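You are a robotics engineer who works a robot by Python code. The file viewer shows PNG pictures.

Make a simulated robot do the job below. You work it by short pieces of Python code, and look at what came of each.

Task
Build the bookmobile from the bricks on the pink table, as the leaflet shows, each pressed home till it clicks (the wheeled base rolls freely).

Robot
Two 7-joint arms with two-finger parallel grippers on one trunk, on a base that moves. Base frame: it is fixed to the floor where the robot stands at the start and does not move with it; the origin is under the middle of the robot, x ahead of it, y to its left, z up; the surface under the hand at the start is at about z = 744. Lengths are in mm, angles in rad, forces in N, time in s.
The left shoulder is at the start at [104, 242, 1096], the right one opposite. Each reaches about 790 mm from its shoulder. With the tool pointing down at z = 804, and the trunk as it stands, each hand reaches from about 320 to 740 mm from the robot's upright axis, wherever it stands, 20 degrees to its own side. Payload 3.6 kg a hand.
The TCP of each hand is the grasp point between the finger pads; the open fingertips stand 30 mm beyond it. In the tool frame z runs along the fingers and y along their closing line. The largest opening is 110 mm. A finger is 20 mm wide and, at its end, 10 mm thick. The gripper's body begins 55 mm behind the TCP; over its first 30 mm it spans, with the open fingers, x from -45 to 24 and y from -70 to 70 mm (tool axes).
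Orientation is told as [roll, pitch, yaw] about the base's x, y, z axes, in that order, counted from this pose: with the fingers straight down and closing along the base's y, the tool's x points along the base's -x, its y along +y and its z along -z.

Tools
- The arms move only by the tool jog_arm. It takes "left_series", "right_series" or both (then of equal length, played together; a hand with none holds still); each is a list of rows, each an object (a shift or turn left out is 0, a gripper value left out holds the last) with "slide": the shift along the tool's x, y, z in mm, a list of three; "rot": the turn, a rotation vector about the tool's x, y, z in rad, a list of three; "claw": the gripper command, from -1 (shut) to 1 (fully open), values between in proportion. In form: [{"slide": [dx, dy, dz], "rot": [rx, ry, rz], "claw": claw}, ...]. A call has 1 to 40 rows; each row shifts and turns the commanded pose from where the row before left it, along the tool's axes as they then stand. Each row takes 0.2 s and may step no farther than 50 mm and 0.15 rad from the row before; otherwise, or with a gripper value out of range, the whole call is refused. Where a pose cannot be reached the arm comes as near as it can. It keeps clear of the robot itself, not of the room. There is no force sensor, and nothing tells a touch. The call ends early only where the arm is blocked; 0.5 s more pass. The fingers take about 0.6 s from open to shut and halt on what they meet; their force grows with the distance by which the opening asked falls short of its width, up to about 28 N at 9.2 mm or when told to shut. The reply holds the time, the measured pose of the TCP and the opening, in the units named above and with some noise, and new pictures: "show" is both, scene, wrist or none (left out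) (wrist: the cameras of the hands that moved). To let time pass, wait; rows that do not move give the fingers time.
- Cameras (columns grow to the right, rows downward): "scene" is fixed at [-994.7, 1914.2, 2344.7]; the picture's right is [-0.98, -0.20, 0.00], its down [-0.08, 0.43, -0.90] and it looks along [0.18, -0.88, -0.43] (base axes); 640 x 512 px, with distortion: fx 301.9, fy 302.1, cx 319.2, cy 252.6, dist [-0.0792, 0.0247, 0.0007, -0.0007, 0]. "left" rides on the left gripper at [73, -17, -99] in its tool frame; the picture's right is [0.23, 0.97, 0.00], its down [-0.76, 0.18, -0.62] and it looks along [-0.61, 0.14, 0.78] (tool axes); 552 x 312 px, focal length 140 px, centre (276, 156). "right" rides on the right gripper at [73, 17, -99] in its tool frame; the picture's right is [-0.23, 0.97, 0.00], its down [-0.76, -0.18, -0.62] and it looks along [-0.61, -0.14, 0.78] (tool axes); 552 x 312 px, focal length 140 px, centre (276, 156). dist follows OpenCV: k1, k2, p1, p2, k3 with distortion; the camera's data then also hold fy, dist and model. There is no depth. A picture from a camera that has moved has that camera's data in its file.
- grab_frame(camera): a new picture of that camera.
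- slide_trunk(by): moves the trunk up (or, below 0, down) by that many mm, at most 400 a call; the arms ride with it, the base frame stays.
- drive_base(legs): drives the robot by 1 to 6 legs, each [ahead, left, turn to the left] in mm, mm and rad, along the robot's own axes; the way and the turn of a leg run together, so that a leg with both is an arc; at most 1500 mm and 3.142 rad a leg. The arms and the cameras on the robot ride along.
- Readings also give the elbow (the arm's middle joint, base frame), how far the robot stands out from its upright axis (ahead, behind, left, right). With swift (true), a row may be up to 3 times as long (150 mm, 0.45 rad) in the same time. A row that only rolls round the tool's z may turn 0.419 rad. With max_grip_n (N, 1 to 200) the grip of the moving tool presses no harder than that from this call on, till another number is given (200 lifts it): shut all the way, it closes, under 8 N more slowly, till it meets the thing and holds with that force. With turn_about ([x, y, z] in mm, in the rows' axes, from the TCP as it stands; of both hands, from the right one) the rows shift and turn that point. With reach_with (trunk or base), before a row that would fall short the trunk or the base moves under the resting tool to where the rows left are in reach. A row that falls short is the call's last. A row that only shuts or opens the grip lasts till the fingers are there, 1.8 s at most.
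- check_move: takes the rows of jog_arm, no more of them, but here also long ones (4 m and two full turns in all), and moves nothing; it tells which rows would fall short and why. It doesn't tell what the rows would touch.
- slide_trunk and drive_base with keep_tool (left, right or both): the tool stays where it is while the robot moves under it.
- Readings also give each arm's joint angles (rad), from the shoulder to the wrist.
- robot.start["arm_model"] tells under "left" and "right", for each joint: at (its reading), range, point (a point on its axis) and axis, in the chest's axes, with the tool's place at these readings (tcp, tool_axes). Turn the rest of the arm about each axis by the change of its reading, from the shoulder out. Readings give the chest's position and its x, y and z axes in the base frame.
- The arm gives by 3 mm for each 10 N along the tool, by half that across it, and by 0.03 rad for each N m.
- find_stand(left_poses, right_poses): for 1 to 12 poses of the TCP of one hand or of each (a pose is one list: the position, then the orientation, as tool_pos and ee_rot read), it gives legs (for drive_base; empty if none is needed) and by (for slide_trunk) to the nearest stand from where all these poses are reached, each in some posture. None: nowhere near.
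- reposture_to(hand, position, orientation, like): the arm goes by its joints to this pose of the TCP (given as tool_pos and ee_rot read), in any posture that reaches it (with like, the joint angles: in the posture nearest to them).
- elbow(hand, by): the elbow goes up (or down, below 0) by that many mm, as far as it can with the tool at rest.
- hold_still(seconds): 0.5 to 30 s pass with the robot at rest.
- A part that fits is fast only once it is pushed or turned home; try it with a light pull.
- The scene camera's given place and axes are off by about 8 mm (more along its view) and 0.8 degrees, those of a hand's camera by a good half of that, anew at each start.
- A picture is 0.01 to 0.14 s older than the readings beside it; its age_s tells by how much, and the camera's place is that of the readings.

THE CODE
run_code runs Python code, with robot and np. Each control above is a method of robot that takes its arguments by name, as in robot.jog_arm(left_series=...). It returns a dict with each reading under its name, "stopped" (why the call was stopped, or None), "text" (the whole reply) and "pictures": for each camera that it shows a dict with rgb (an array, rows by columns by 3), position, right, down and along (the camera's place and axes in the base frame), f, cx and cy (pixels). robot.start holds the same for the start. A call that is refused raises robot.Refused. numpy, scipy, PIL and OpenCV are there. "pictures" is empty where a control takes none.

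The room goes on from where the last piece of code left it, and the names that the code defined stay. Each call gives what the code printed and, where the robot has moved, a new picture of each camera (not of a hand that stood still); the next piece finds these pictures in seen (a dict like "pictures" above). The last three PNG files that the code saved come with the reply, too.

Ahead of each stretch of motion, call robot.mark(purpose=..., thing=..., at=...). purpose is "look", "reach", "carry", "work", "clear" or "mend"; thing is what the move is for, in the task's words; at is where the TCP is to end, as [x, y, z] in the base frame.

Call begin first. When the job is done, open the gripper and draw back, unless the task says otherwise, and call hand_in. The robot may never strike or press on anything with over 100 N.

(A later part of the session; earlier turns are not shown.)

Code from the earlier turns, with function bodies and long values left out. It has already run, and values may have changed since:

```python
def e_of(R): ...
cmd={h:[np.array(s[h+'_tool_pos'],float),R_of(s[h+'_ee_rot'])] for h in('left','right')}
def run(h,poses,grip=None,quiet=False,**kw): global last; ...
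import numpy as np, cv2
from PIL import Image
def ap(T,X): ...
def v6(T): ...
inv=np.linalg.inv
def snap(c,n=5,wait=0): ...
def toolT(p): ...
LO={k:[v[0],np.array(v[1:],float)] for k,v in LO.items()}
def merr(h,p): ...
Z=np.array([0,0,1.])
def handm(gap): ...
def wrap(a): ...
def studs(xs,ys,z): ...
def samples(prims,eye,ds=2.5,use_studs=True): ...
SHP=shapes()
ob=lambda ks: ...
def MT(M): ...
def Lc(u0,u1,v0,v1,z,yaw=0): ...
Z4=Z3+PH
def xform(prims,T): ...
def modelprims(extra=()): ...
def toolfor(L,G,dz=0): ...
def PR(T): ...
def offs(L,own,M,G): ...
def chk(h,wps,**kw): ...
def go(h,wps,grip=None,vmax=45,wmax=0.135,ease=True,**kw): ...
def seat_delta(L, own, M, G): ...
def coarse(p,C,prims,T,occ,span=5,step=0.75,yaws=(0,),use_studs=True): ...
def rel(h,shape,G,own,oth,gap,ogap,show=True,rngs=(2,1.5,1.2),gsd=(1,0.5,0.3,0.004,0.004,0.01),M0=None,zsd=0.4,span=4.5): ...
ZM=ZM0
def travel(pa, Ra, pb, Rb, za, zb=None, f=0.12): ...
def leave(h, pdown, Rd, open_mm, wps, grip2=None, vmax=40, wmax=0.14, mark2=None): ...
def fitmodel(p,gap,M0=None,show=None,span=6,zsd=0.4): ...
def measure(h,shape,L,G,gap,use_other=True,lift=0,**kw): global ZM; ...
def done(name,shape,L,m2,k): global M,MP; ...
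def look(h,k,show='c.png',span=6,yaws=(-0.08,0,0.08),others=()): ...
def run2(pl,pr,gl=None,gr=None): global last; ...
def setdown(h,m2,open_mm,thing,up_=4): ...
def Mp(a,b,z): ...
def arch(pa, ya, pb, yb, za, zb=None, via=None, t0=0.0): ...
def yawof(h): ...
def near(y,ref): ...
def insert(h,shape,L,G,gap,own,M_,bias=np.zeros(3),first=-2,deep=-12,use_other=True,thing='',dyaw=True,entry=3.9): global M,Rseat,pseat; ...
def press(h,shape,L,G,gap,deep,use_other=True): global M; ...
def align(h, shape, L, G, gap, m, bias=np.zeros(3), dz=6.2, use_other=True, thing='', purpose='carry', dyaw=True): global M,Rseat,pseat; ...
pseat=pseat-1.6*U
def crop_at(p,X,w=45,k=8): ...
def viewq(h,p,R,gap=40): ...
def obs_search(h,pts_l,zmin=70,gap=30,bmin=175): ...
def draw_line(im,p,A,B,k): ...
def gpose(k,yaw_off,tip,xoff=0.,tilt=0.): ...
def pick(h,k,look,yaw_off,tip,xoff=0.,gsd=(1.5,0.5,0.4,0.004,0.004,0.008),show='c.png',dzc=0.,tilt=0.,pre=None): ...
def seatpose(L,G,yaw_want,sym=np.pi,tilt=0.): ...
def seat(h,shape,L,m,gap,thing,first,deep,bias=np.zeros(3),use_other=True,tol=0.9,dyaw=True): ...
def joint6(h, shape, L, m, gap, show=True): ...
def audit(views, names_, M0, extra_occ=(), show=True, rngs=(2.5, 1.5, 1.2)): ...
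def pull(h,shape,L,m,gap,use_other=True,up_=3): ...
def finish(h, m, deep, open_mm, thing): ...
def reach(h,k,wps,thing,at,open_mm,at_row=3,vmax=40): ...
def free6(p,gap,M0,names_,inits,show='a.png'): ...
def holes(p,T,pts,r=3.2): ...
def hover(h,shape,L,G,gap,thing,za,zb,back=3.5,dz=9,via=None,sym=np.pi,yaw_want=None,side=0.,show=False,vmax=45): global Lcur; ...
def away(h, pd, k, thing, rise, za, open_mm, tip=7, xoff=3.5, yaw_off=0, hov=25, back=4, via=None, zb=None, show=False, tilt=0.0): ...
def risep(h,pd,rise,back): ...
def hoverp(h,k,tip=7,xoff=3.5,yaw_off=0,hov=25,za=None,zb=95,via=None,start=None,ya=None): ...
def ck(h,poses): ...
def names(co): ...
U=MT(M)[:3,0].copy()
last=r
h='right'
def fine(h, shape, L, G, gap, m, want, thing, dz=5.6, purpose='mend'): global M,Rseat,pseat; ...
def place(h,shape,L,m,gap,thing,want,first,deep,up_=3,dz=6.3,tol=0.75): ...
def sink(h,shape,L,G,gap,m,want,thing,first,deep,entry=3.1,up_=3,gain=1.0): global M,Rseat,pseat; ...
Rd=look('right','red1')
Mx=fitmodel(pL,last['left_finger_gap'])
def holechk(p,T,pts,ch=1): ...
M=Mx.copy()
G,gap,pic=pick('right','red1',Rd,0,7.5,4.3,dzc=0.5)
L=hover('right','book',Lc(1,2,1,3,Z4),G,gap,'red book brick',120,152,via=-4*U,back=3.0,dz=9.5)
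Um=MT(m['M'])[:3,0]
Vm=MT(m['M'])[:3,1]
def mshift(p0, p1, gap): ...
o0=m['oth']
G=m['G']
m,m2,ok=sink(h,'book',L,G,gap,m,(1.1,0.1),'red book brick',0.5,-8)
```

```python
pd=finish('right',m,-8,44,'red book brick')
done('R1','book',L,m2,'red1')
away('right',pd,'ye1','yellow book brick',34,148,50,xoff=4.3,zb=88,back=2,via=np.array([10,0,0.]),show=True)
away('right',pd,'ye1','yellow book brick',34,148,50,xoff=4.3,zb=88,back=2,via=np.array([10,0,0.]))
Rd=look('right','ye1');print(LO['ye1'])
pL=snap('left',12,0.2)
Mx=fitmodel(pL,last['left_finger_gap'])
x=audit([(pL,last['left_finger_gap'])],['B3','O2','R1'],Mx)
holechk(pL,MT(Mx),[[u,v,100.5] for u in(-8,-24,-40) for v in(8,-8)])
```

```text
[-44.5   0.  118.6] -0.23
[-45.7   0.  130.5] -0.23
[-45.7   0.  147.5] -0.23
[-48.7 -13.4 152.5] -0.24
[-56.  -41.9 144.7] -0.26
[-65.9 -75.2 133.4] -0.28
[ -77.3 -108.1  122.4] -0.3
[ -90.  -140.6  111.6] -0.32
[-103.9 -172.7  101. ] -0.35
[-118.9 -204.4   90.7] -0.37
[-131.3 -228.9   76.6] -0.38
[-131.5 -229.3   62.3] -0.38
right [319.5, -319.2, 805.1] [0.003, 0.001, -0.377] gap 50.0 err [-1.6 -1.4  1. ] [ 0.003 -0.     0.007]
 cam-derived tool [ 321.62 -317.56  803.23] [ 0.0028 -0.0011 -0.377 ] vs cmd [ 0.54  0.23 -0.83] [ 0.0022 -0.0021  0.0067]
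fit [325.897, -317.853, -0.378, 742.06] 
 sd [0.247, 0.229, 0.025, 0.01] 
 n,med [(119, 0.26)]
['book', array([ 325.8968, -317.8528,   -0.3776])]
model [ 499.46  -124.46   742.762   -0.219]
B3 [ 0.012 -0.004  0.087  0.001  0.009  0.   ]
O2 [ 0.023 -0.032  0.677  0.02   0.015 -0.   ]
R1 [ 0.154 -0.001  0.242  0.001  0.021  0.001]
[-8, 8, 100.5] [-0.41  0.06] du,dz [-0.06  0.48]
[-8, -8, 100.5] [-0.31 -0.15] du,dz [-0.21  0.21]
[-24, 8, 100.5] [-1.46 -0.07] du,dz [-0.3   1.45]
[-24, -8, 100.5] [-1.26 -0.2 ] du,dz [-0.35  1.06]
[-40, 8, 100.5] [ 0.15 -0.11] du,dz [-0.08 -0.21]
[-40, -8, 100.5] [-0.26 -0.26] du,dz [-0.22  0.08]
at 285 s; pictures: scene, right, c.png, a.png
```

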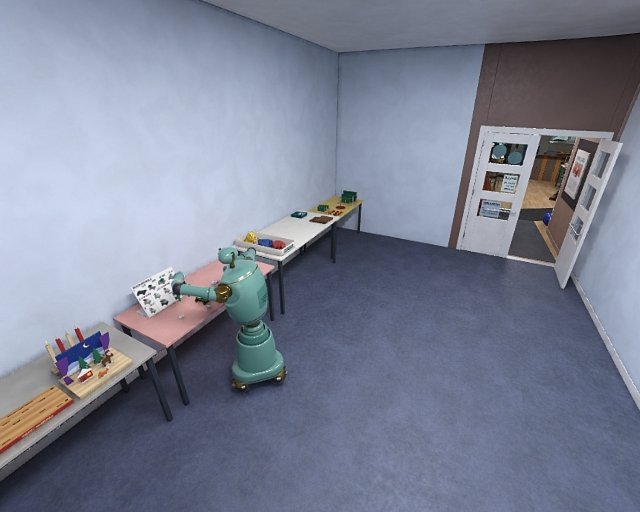

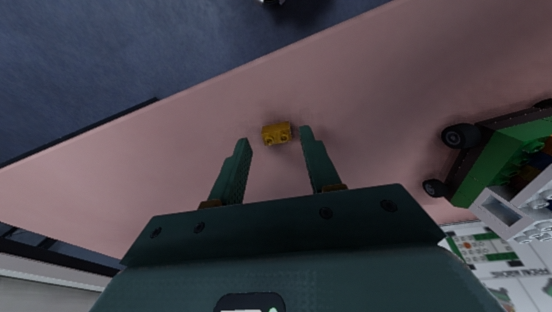

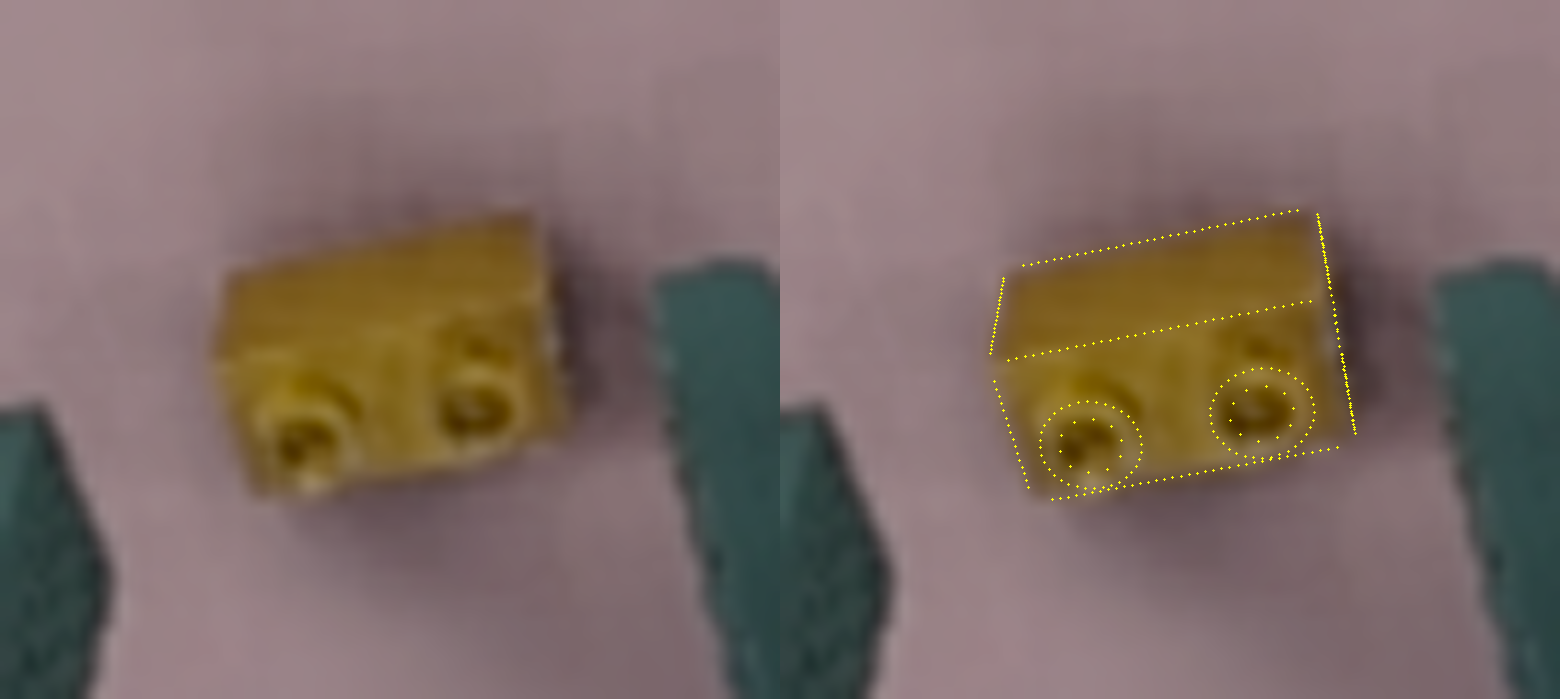

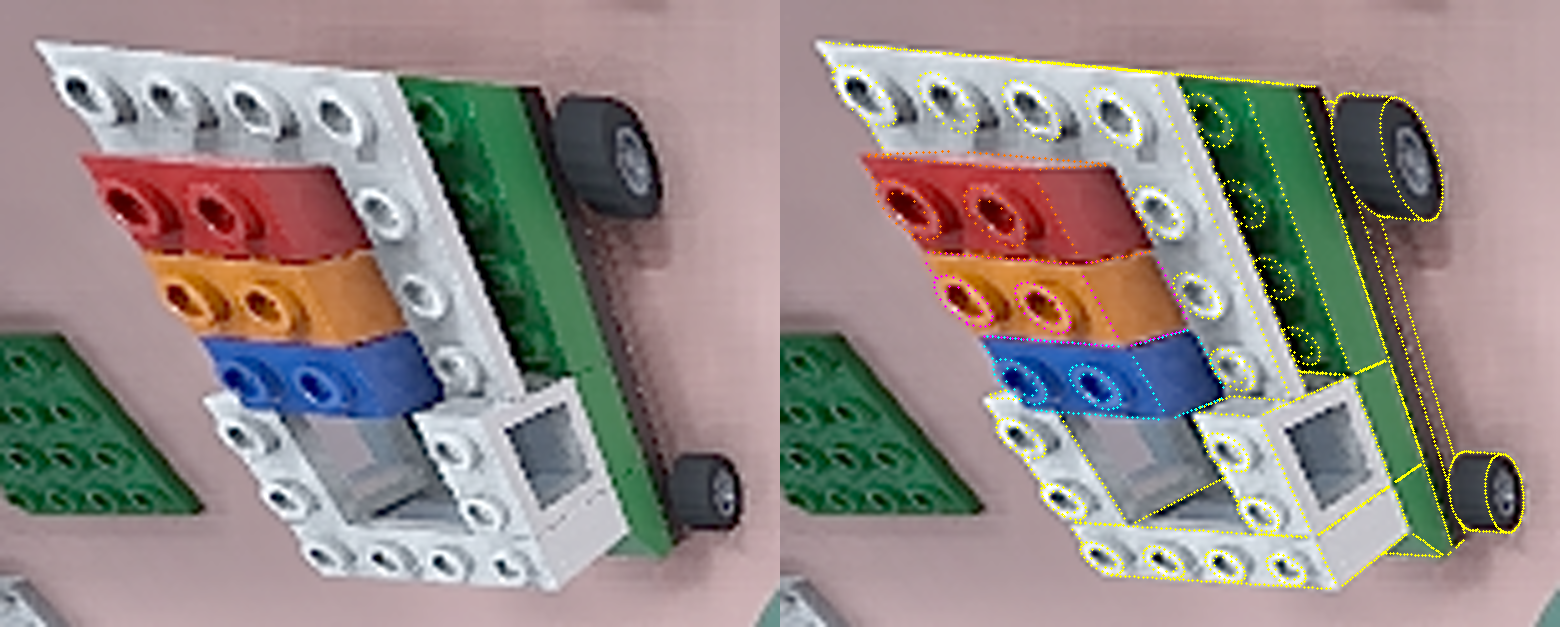

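```python
M=Mx.copy();M[2]=ZM;M[:2]+=[1.3,1.5]
G,gap,pic=pick('right','ye1',Rd,0,7.5,4.3,dzc=0.5)
print(gap,v6(G));G[1,3]=-0.5
L=hover('right','book',Lc(0,1,1,3,Z4),G,gap,'yellow book brick',92,150,via=np.array([8,0,0.]),back=3.0,dz=9.5,show=True)
```

```text
right [321.9, -317.6, 780.0] [0.003, 0.001, -0.377] gap 30.6 err [ 0.4 -1.2 -0.1] [ 0.003 -0.     0.001]
 cam-derived tool [ 322.2  -317.85  780.78] [ 0.0005  0.0002 -0.3775] vs cmd [ 0.7  -1.41  0.72] [ 0.0006 -0.      0.0001]
fit [-0.68, -0.014, 0.014, -0.0, 0.0, -0.0] 
 sd [0.328, 0.411, 0.386, 0.004, 0.004, 0.008] 
 n,med [(81, 0.31)]
in hand [-4.55 -0.56 38.73]
30.6 [-4.5545 -0.5636 38.7295  0.      3.1416  0.0004]
[-132.9 -227.8   55.2] -0.38
[-129.3 -219.2   86.1] -0.37
[-114.7 -182.4  100.4] -0.35
[-100.8 -144.   111.7] -0.32
[ -88.5 -105.1  123.3] -0.29
[-77.8 -65.8 135.1] -0.27
[-70.  -32.1 145.4] -0.24
[-68.8 -26.6 147.1] -0.24
[-66.3 -14.6 149.1] -0.23
[-64.4  -4.1 141.6] -0.22
[-63.6   0.5 130.9] -0.22
[-63.6   0.5 125. ] -0.22
at 287 s; pictures: scene, right, c.png
```

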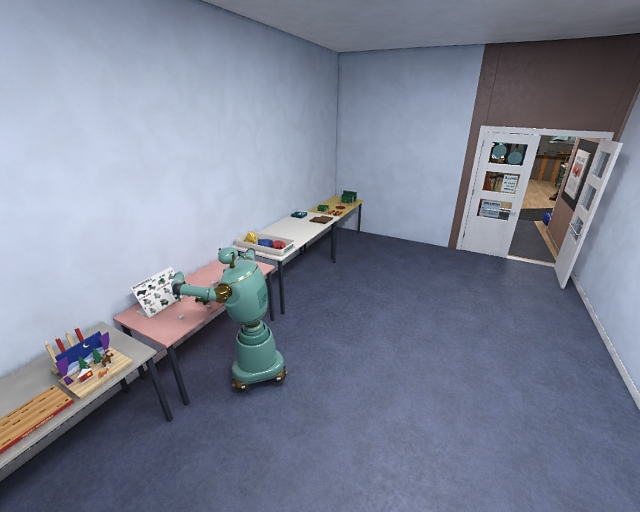

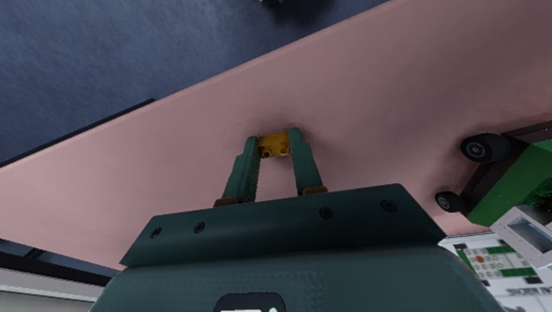

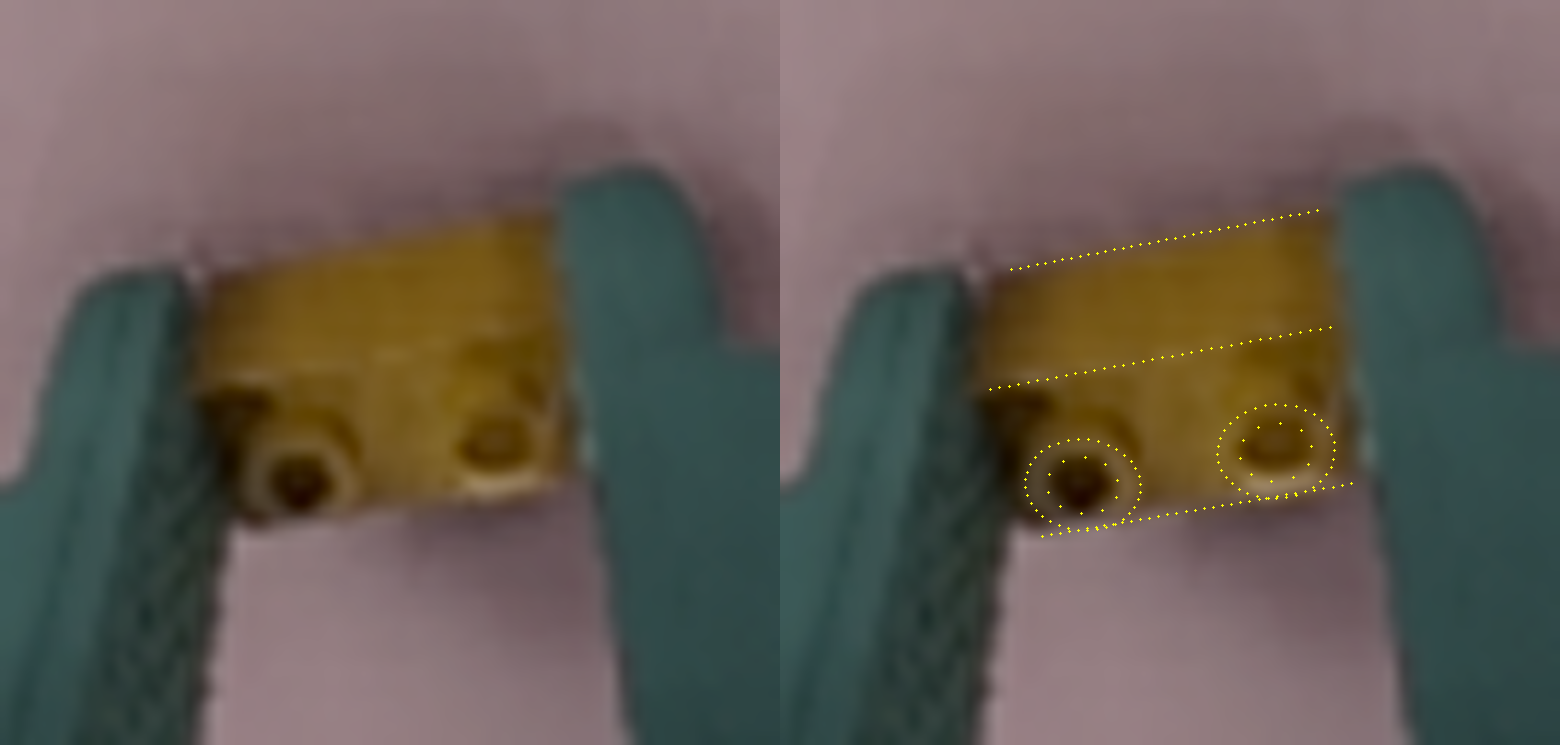

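```python
L=hover('right','book',Lc(0,1,1,3,Z4),G,gap,'yellow book brick',92,148,via=np.array([8,0,0.]),back=2.5,dz=9.0)
m=measure('right','book',L,G,gap,gsd=(.7,.2,.5,.004,.006,.004))
assert -6<m['v'][0]<1 and abs(m['v'][1])<4
o0=m['oth'];Um=MT(m['M'])[:3,0];Vm=MT(m['M'])[:3,1]
m=align(h,'book',L,m['G'],gap,m,bias=1.6*Um+0.1*Vm,dz=6.0,thing='yellow book brick');G=m['G']
mshift(o0,m['oth'],last['left_finger_gap'])
```

```text
right [440.3, -109.6, 866.1] [0.0, 0.004, -0.22] gap 30.6 err [ 1.  -0.8 -0.2] [ 0.001  0.004 -0.001]
 cam-derived tool [ 440.18 -110.02  866.24] [ 0.0001  0.0009 -0.2189] vs cmd [ 0.86 -1.25 -0.09] [0.0002 0.0008 0.0001]
dG [-0.159 -0.017  0.048 -0.    -0.001 -0.   ] dM [-1.052  0.288  0.243 -0.001] other [ 0.371  1.592 -1.045 -0.002 -0.003  0.001]
brick vs seat: xyz [-0.16 -1.17  8.61] rot [-0.0002 -0.0005  0.0015]
 cam-derived tool [ 443.   -109.16  864.55] [-0.0013  0.0023 -0.2194] vs cmd [ 1.68 -1.25  0.84] [-0.0008  0.0026  0.0011]
dG [ 0.104 -0.054 -0.111  0.    -0.    -0.001] dM [ 1.241 -0.194  0.267 -0.   ] other [ 0.679  1.594 -1.078 -0.001 -0.002 -0.001]
brick vs seat: xyz [0.98 0.09 7.01] rot [-0.0017  0.0009  0.0022]
model moved [ 0.88 -0.13] -0.0005
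at 290 s; pictures: scene, right, a.png, b.png
```

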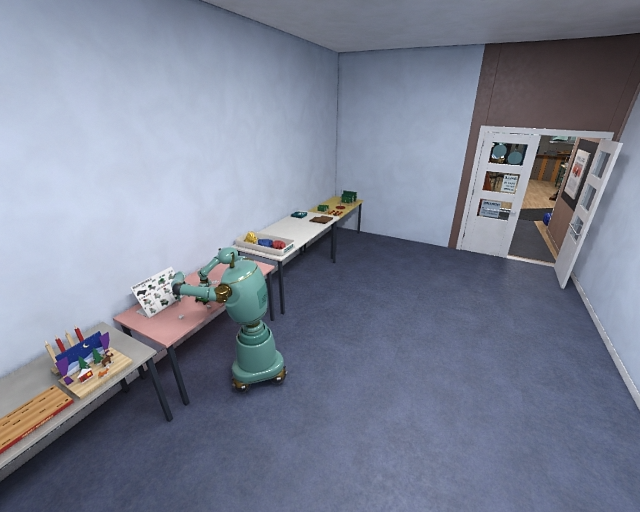

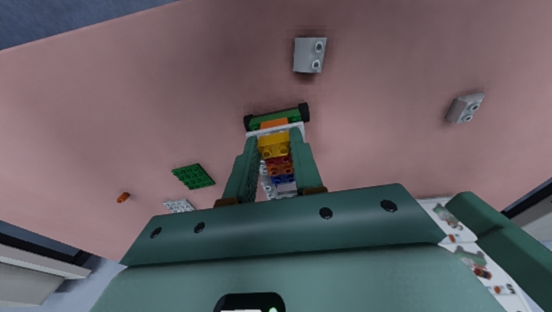

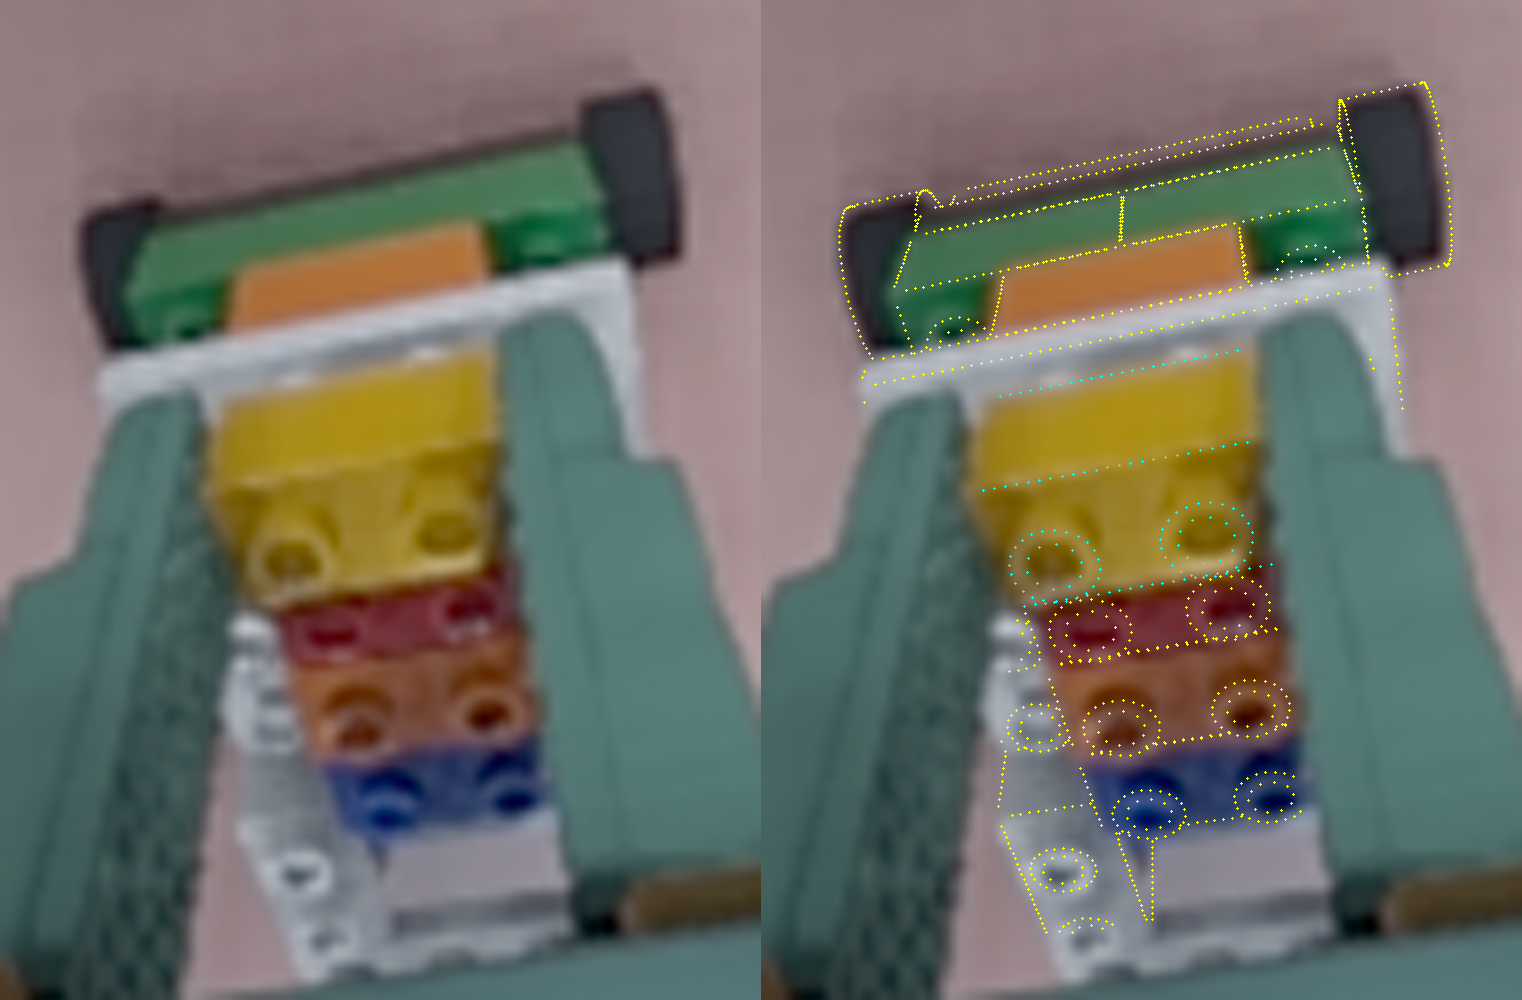

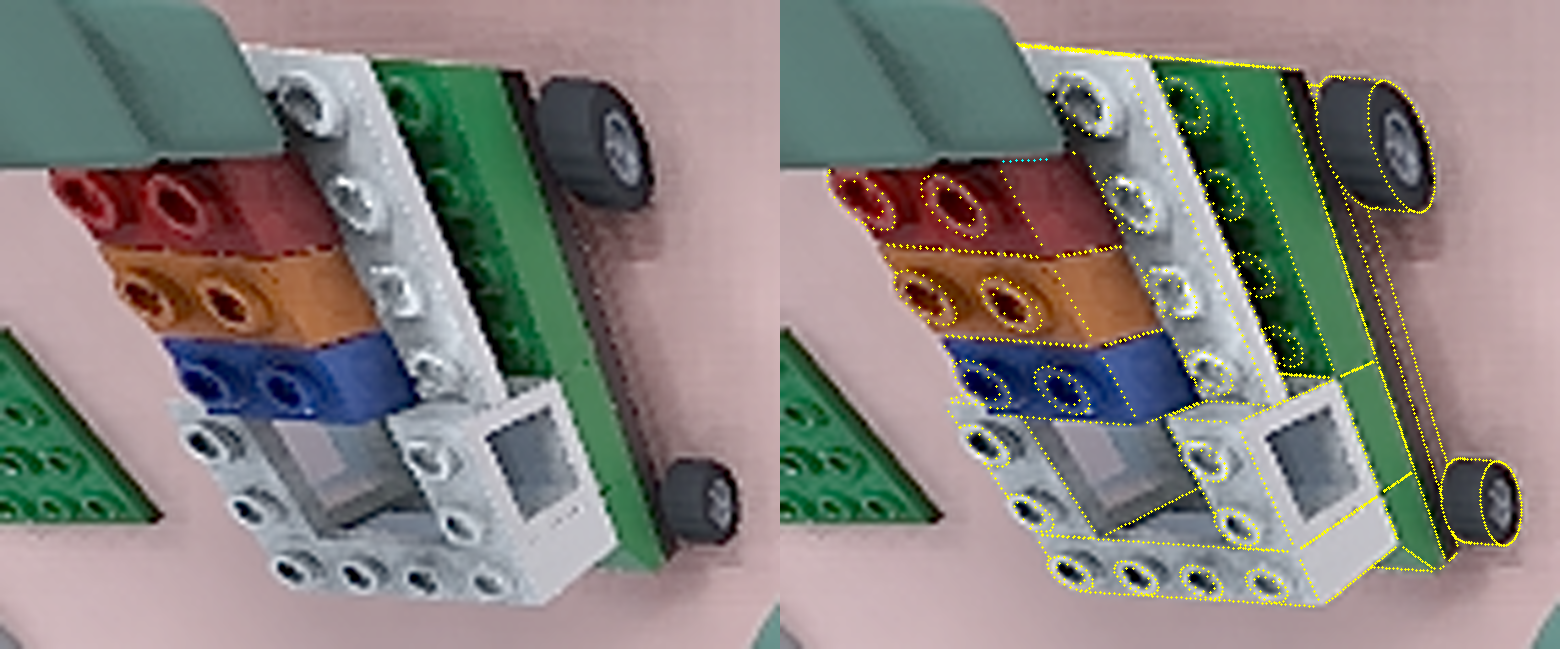

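```python
m,m2,ok=sink(h,'book',L,G,gap,m,(1.05,0.1),'yellow book brick',0.5,-6.5,up_=2.2)
```

```text
cam-derived tool [ 442.47 -108.77  859.41] [-0.0001  0.0013 -0.221 ] vs cmd [ 1.08 -0.87  2.2 ] [ 0.0002  0.0013 -0.0005]
dG [ 0.622  0.023 -0.661  0.001  0.003 -0.001] dM [-0.417  0.358  0.17   0.   ] other [ 0.021  2.204 -0.501 -0.002 -0.001 -0.   ]
brick vs seat: xyz [0.26 0.17 2.62] rot [-0.001   0.003   0.0012]
force 7.3
 cam-derived tool [ 441.75 -110.18  856.31] [-0.0006 -0.0068 -0.2208] vs cmd [ 0.36 -2.28  6.1 ] [-0.0021 -0.0065 -0.0003]
dG [ 0.561 -0.02  -0.479  0.     0.003 -0.001] dM [-0.483 -1.376 -0.216 -0.001] other [ 0.659 -0.634 -0.848 -0.003  0.004  0.001]
brick vs seat: xyz [ 0.41 -0.01 -0.23] rot [-0.0012 -0.0055  0.0019]
force 20.3
 cam-derived tool [ 442.93 -108.33  858.5 ] [-0.0001  0.0041 -0.2199] vs cmd [ 1.55 -0.43 -0.41] [0.0008 0.004  0.0006]
dG [ 0.112 -0.023 -0.037  0.     0.001 -0.   ] dM [0.161 2.321 0.484 0.003] other [ 0.718  2.796  0.384 -0.002 -0.005 -0.003]
brick vs seat: xyz [ 1.56 -0.06 -0.77] rot [-0.0005  0.0033 -0.0006]
model [ 0.253 -0.314 -1.343 -0.004  0.014 -0.003] joint [ 0.036 -0.001  0.803 -0.003 -0.001  0.   ] other [ 0.982  2.791 -0.381 -0.008  0.007 -0.004]
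pull: hand rose by 2.19 model by 2.24 holds
at 294 s; pictures: scene, right, a.png, b.png
```

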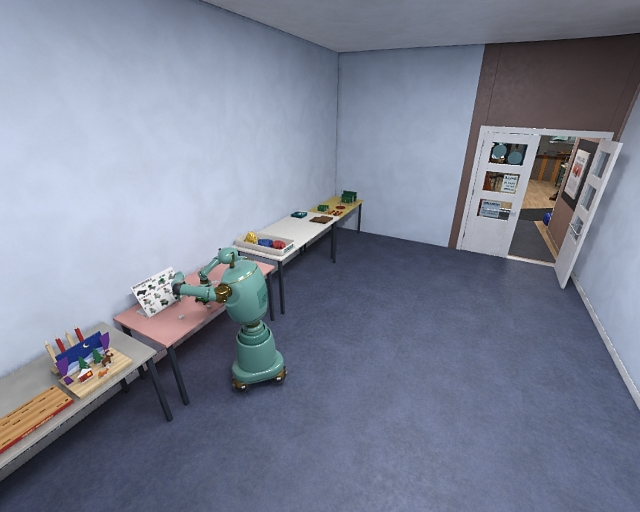

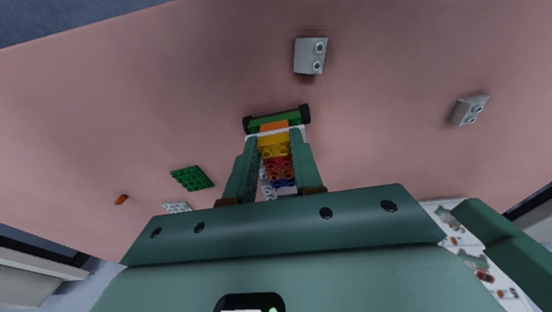

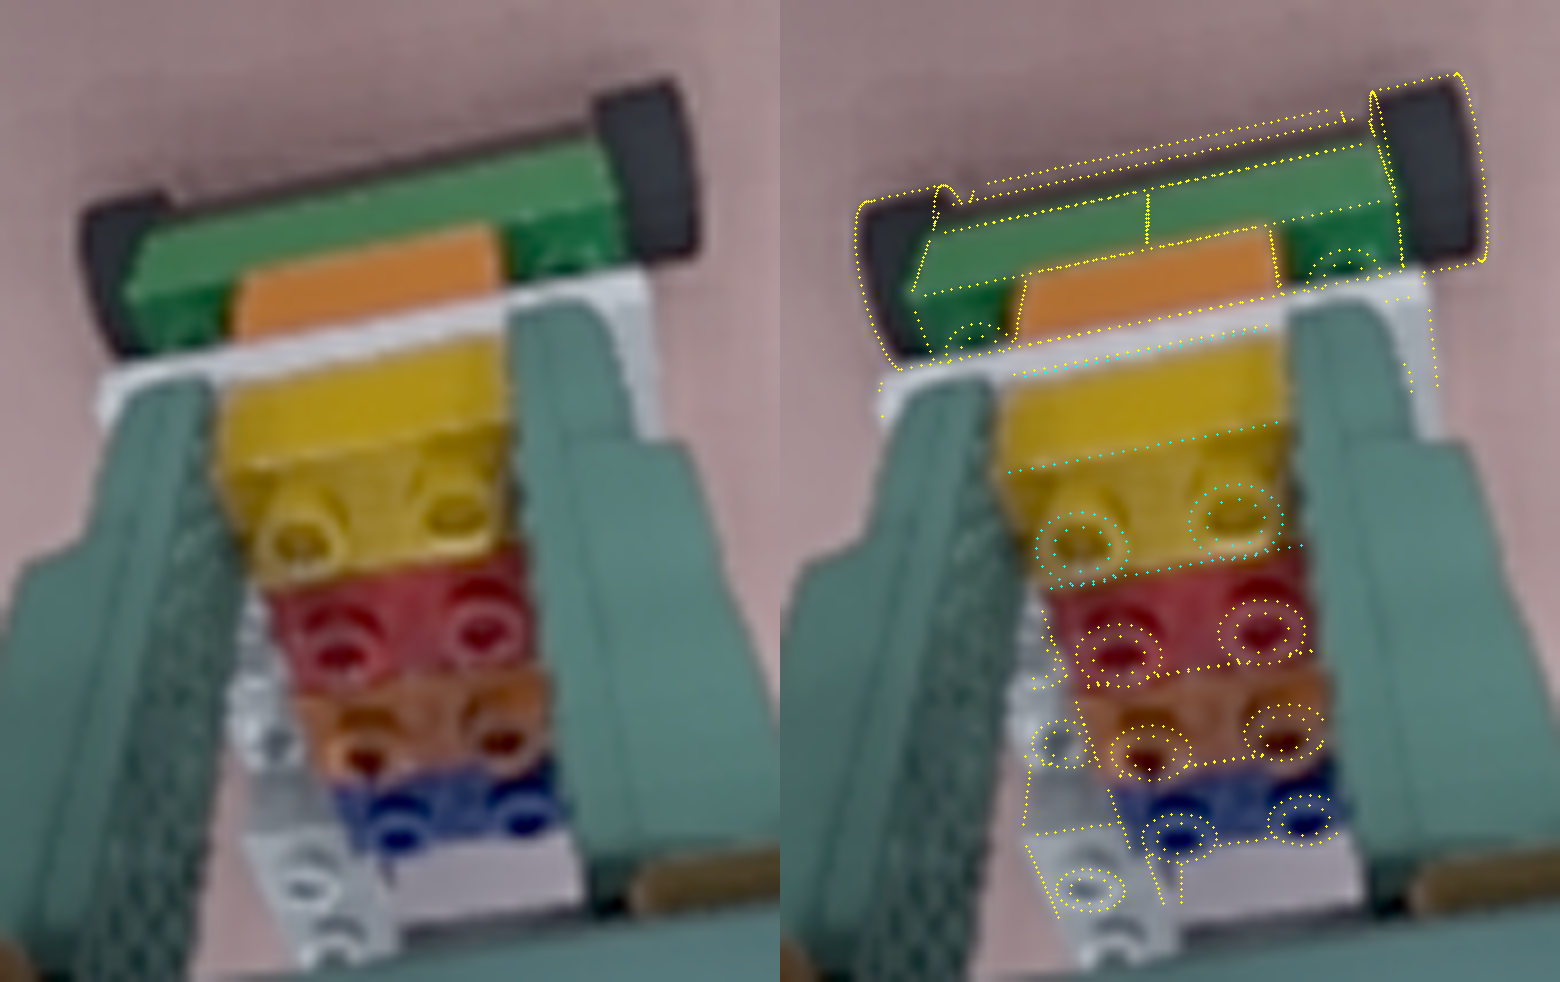

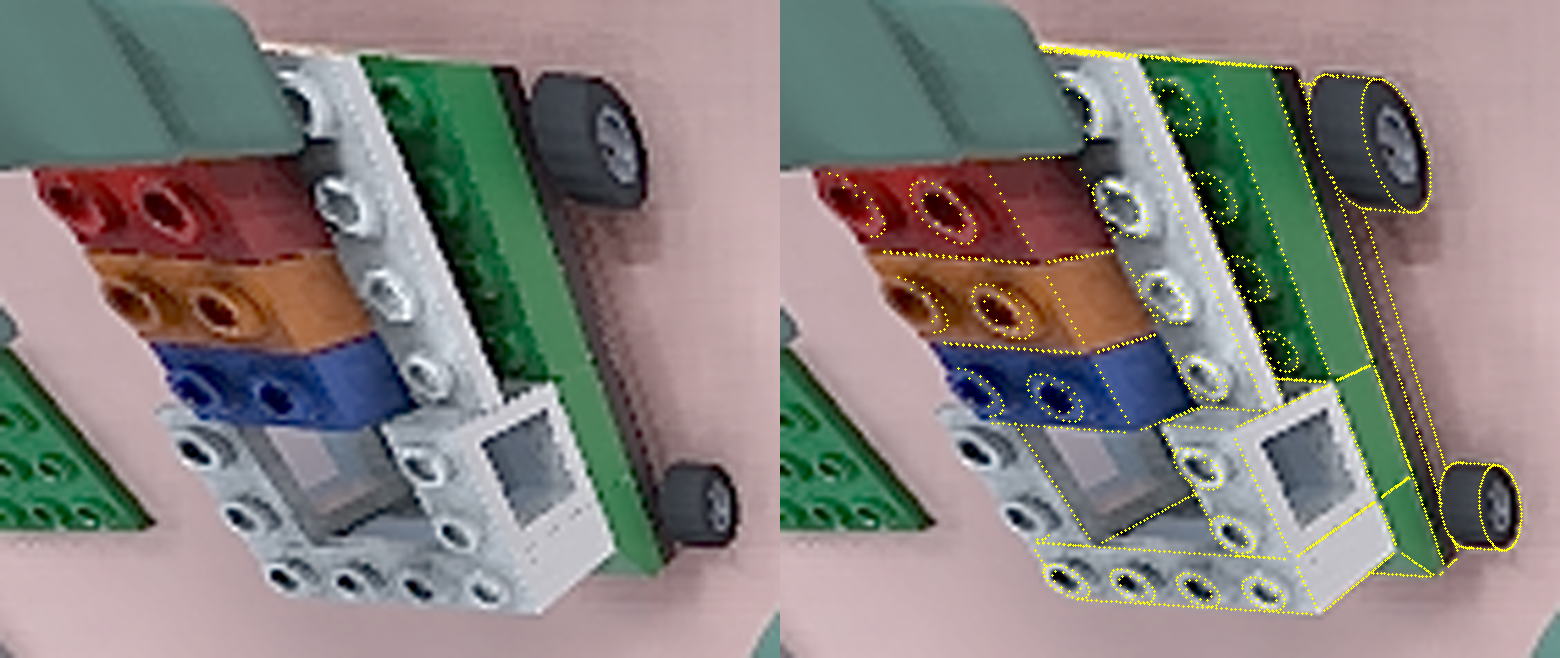

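```python
pd=finish('right',m,-6.5,44,'yellow book brick')
done('Y0','book',L,m2,'ye1')
Rc=cmd[h][1]
tgt=pseat+MT(M)[:3,:3]@(np.array([-24,1.0,101.3+30])-np.array([-56-4.0,0.5,76.8+38.2]))
print(ap(inv(MT(M)),tgt),ap(inv(MT(M)),pd))
robot.mark(purpose='reach',thing='orange book brick',at=tgt.tolist())
Um=MT(M)[:3,0]
poses=[(pd+5*Z,Rc),(pd+18*Z,Rc),(pd+29*Z,Rc),(pd+32*Z+8*Um,Rc),(tgt+15*Z-14*Um,Rc),(tgt+12*Z-3*Um,Rc),(tgt+7*Z,Rc),(tgt+5*Z,Rc)]
for p_,R_ in poses: print(ap(inv(MT(M)),p_).round(1))
run(h,poses,{4:5})
pR=snap('right',8,1.0);merr('right',pR);Mr=fitmodel(pR,last['right_finger_gap'],show='c.png')
print('TCP in model',ap(inv(MT(Mr)),toolT(pR)[:3,3]).round(2))
pL=snap('left',8);Image.fromarray(pL['rgb'][10:150,30:230]).resize((1200,840),Image.BICUBIC).save('b.png')
```

```text
[-24.3837   1.1386 131.2083] [-60.3837   0.6386 114.3702]
[-60.4   0.6 119.4]
[-60.4   0.6 132.4]
[-60.4   0.6 143.4]
[-52.4   0.6 146.4]
[-38.4   1.1 146.2]
[-27.4   1.1 143.2]
[-24.4   1.1 138.2]
[-24.4   1.1 136.2]
right [475.5, -114.3, 879.8] [0.002, 0.003, -0.22] gap 4.9 err [-1.1  0.9  1.8] [0.003 0.002 0.001]
 cam-derived tool [ 477.15 -115.69  879.  ] [ 0.0024  0.0022 -0.2207] vs cmd [ 0.5  -0.5   0.99] [ 0.0029  0.0016 -0.0002]
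model [ 499.61  -122.803  742.002   -0.226]
TCP in model [-23.48   1.9  137.  ]
at 298 s; pictures: scene, right, c.png, b.png
```

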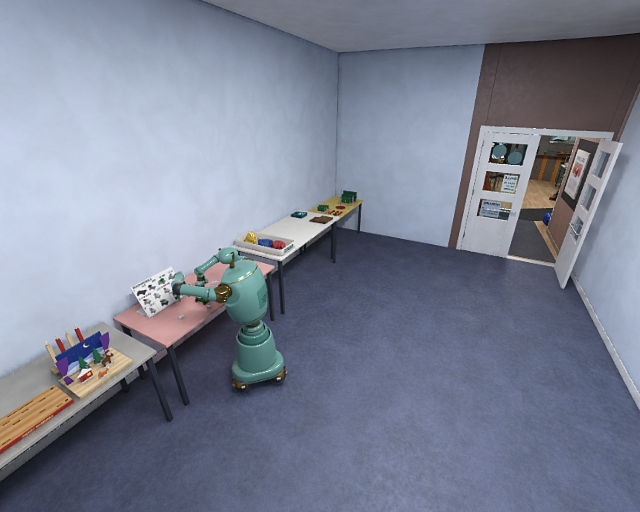

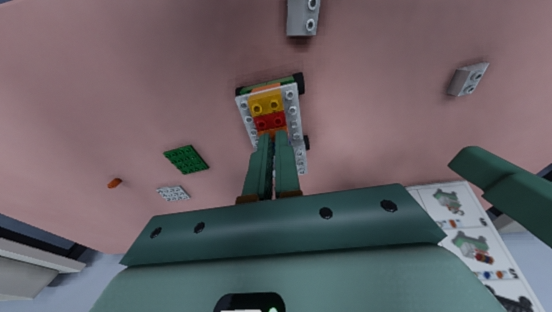

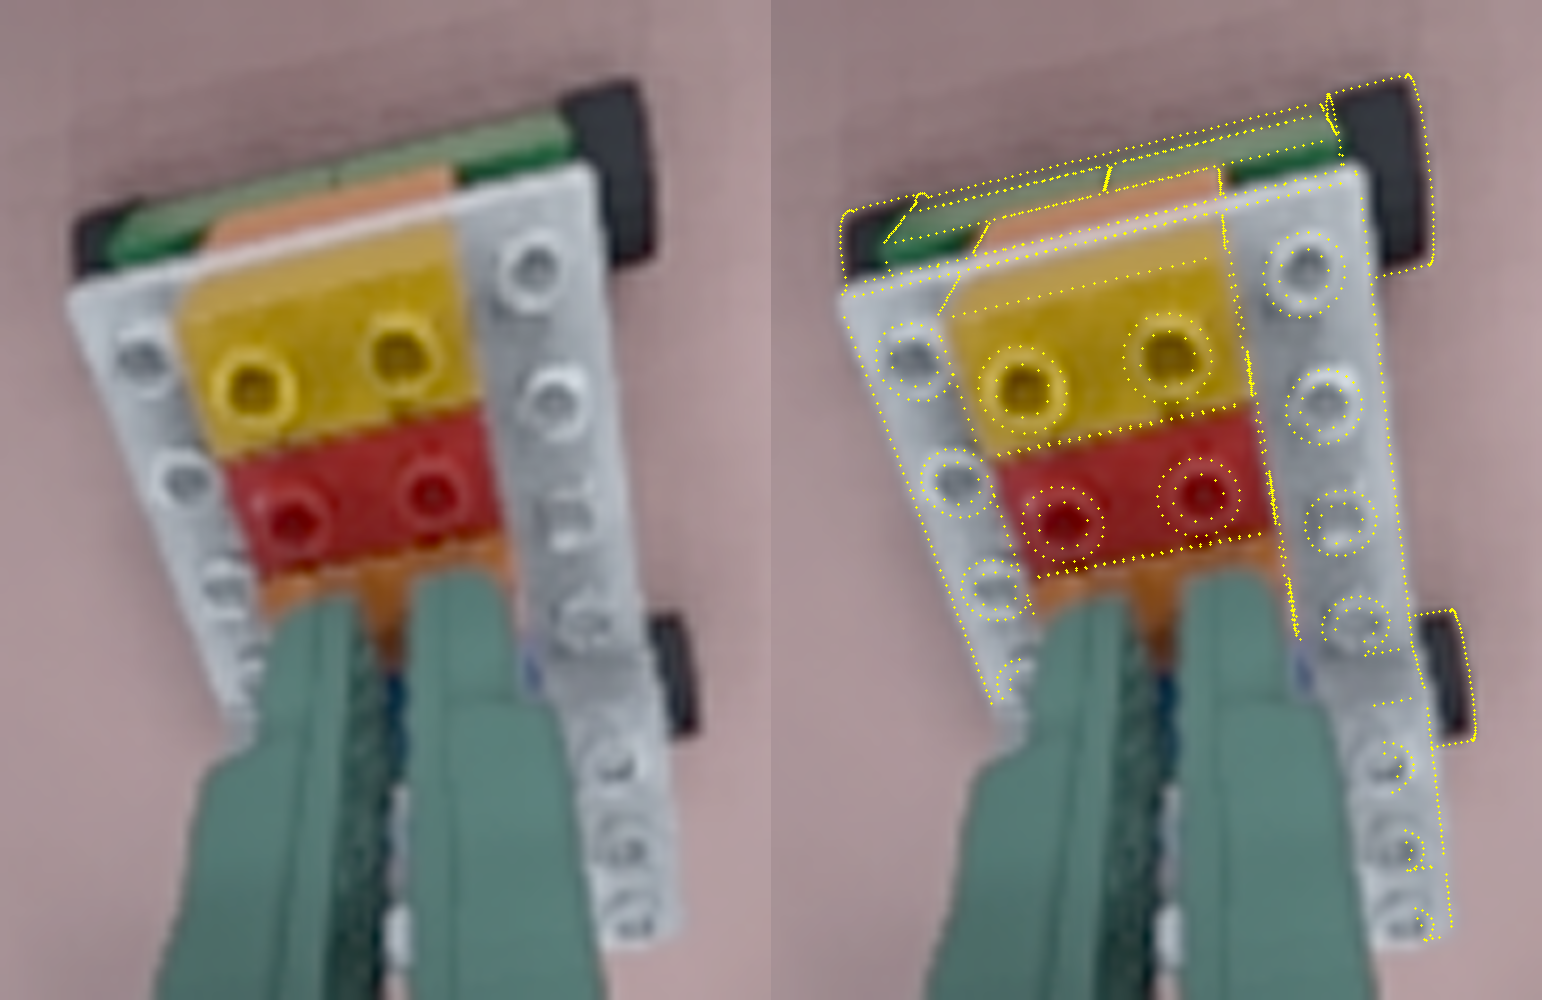

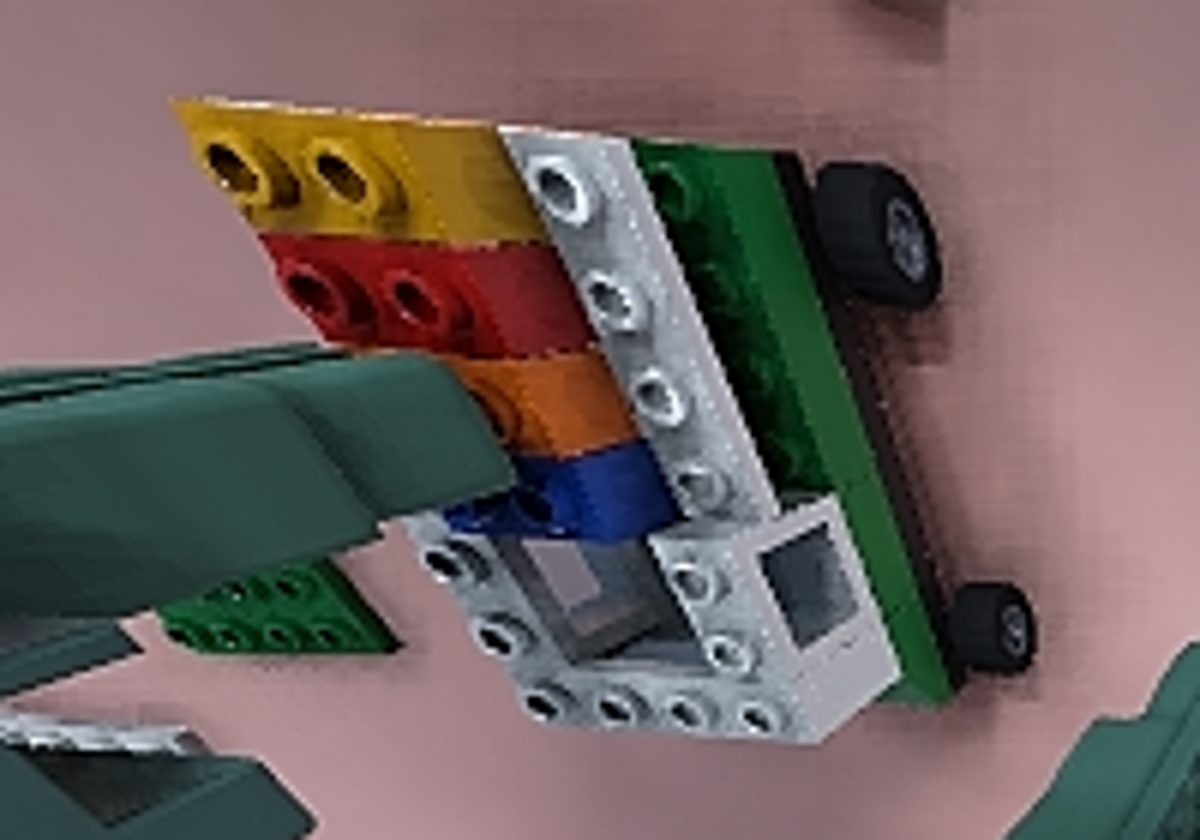

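```python
pc=cmd[h][0].copy()-0.5*Um-0.5*MT(M)[:3,1];pk=pc-5.7*Z
robot.mark(purpose='work',thing='orange book brick',at=pk.tolist())
run(h,[(pk+z*Z,Rc) for z in (2.5,0,-3,-6,-9,-10.5)])
pR=snap('right',8,1.0);merr('right',pR);Mr=fitmodel(pR,last['right_finger_gap'])
print('TCP in model',ap(inv(MT(Mr)),toolT(pR)[:3,3]).round(2))
pL=snap('left',8);Image.fromarray(pL['rgb'][10:150,30:230]).resize((1200,840),Image.BICUBIC).save('b.png')
```

```text
right [476.1, -115.6, 873.8] [0.003, -0.008, -0.22] gap 5.2 err [ 0. -0. 12.] [ 0.001 -0.008  0.001]
 cam-derived tool [ 477.66 -115.6   874.63] [ 0.0031 -0.008  -0.2201] vs cmd [ 1.61 -0.03 12.82] [ 0.0013 -0.0085  0.0004]
model [ 501.052 -123.073  741.763   -0.225]
TCP in model [-24.47   2.08 132.87]
at 299 s; pictures: scene, right, b.png
```

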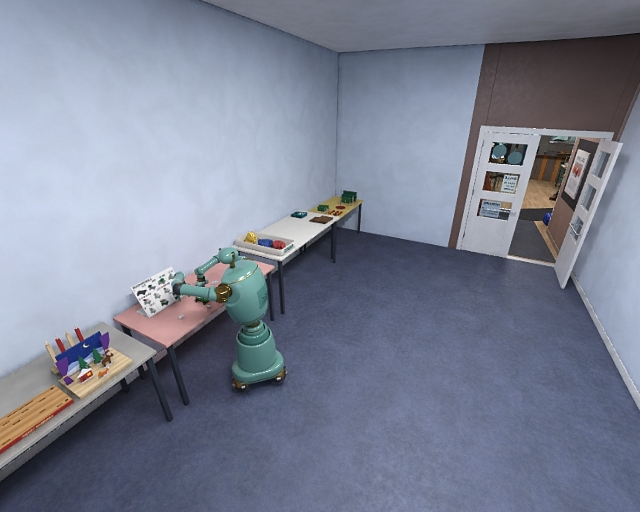

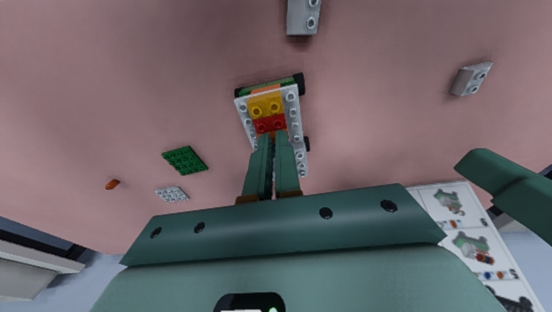

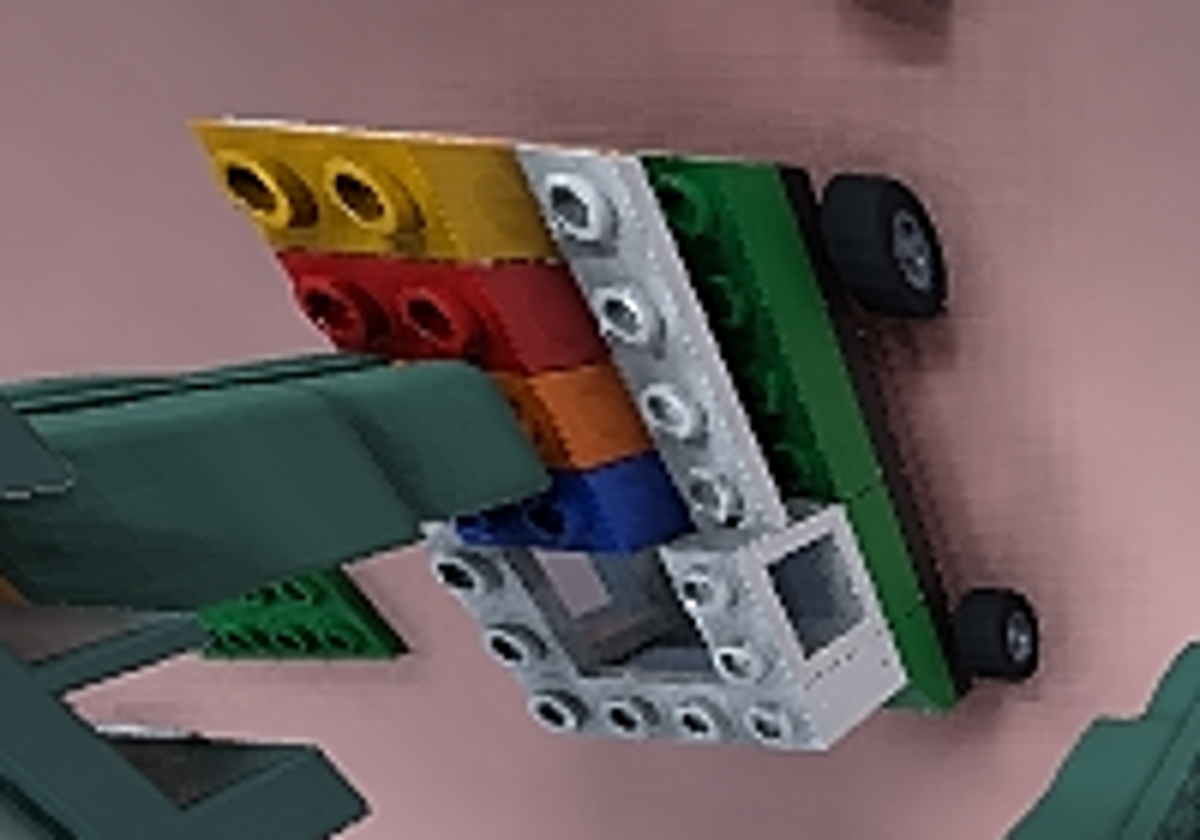

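```python
M=Mr.copy();M[2]=ZM
print(np.ptp(SHP['p34'][0]['V'],axis=0),LO['w34'])
pd=pk+1.5*Z
robot.mark(purpose='clear',thing='orange book brick',at=(pd+20*Z).tolist())
poses=[(pk-4*Z,Rc),(pd,Rc),(pd+12*Z,Rc),(pd+22*Z,Rc)]
pr,pg=hoverp('right','w34',tip=1.5,xoff=-3,hov=30,za=158,zb=100,start=poses[-1])
poses+=pr
for p_,R_ in poses: print(ap(inv(MT(M)),p_).round(1),round(e_of(R_)[2],2))
assert ck(h,poses)
robot.mark(purpose='reach',thing='white 3x4 plate',at=pg.tolist())
run(h,poses,{6:84})
Rd=look('right','w34');print(LO['w34'])
pL=snap('left',12,0.2)
Mx=fitmodel(pL,last['left_finger_gap'])
x=audit([(pL,last['left_finger_gap'])],['B3','O2','R1','Y0'],Mx)
holechk(pL,MT(Mx),[[u,v,100.5] for u in(-8,-24,-40,-56) for v in(8,-8)])
```

```text
[47.8 63.8  6.4] ['p34', array([ 565.9623, -446.2814,   -0.2642])]
[-26.    1.8 126.5] -0.22
[-26.    1.8 132. ] -0.22
[-26.    1.8 144. ] -0.22
[-26.    1.8 154. ] -0.22
[-18.6 -11.9 157.7] -0.22
[ -2.7 -41.3 152.4] -0.23
[ 16.1 -75.9 145. ] -0.23
[  34.9 -110.4  137.6] -0.24
[  53.7 -145.   130.2] -0.24
[  72.4 -179.6  122.8] -0.25
[  91.2 -214.2  115.4] -0.25
[ 110.  -248.7  108. ] -0.26
[ 128.8 -283.3  100.6] -0.26
[ 138.2 -300.8   77.8] -0.26
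[ 138.2 -300.8   61.8] -0.26
right [568.8, -446.8, 801.6] [0.004, -0.002, -0.256] gap 84.3 err [-0.1  0.3 -2. ] [ 0.003 -0.003  0.008]
 cam-derived tool [ 571.64 -447.35  801.42] [ 0.0047 -0.0027 -0.2574] vs cmd [ 2.78 -0.28 -2.14] [ 0.0038 -0.0038  0.0069]
fit [566.994, -445.339, -0.265, 742.06] 
 sd [0.121, 0.131, 0.006, 0.01] 
 n,med [(366, 0.21)]
['p34', array([ 566.9944, -445.3389,   -0.2647])]
model [ 500.024 -124.398  741.856   -0.216]
B3 [ 0.009 -0.006  0.122  0.003  0.002 -0.   ]
O2 [ 0.02  -0.022  0.294  0.     0.005 -0.   ]
R1 [-0.004 -0.002  0.229 -0.01  -0.005 -0.001]
Y0 [ 0.118 -0.032  0.028  0.001 -0.01   0.001]
[-8, 8, 100.5] [-0.62 -0.04] du,dz [-0.22  0.65]
[-8, -8, 100.5] [-0.6  -0.42] du,dz [-0.54  0.33]
[-24, 8, 100.5] [-0.44 -0.2 ] du,dz [-0.25  0.33]
[-24, -8, 100.5] [-0.84 -0.63] du,dz [-0.67  0.4 ]
[-40, 8, 100.5] [-0.24 -0.47] du,dz [-0.39 -0.03]
[-40, -8, 100.5] [-0.52 -0.64] du,dz [-0.54  0.09]
[-56, 8, 100.5] [-0.48 -0.85] du,dz [-0.62 -0.02]
[-56, -8, 100.5] [-0.68 -0.75] du,dz [-0.54  0.16]
at 303 s; pictures: scene, right, c.png, a.png
```

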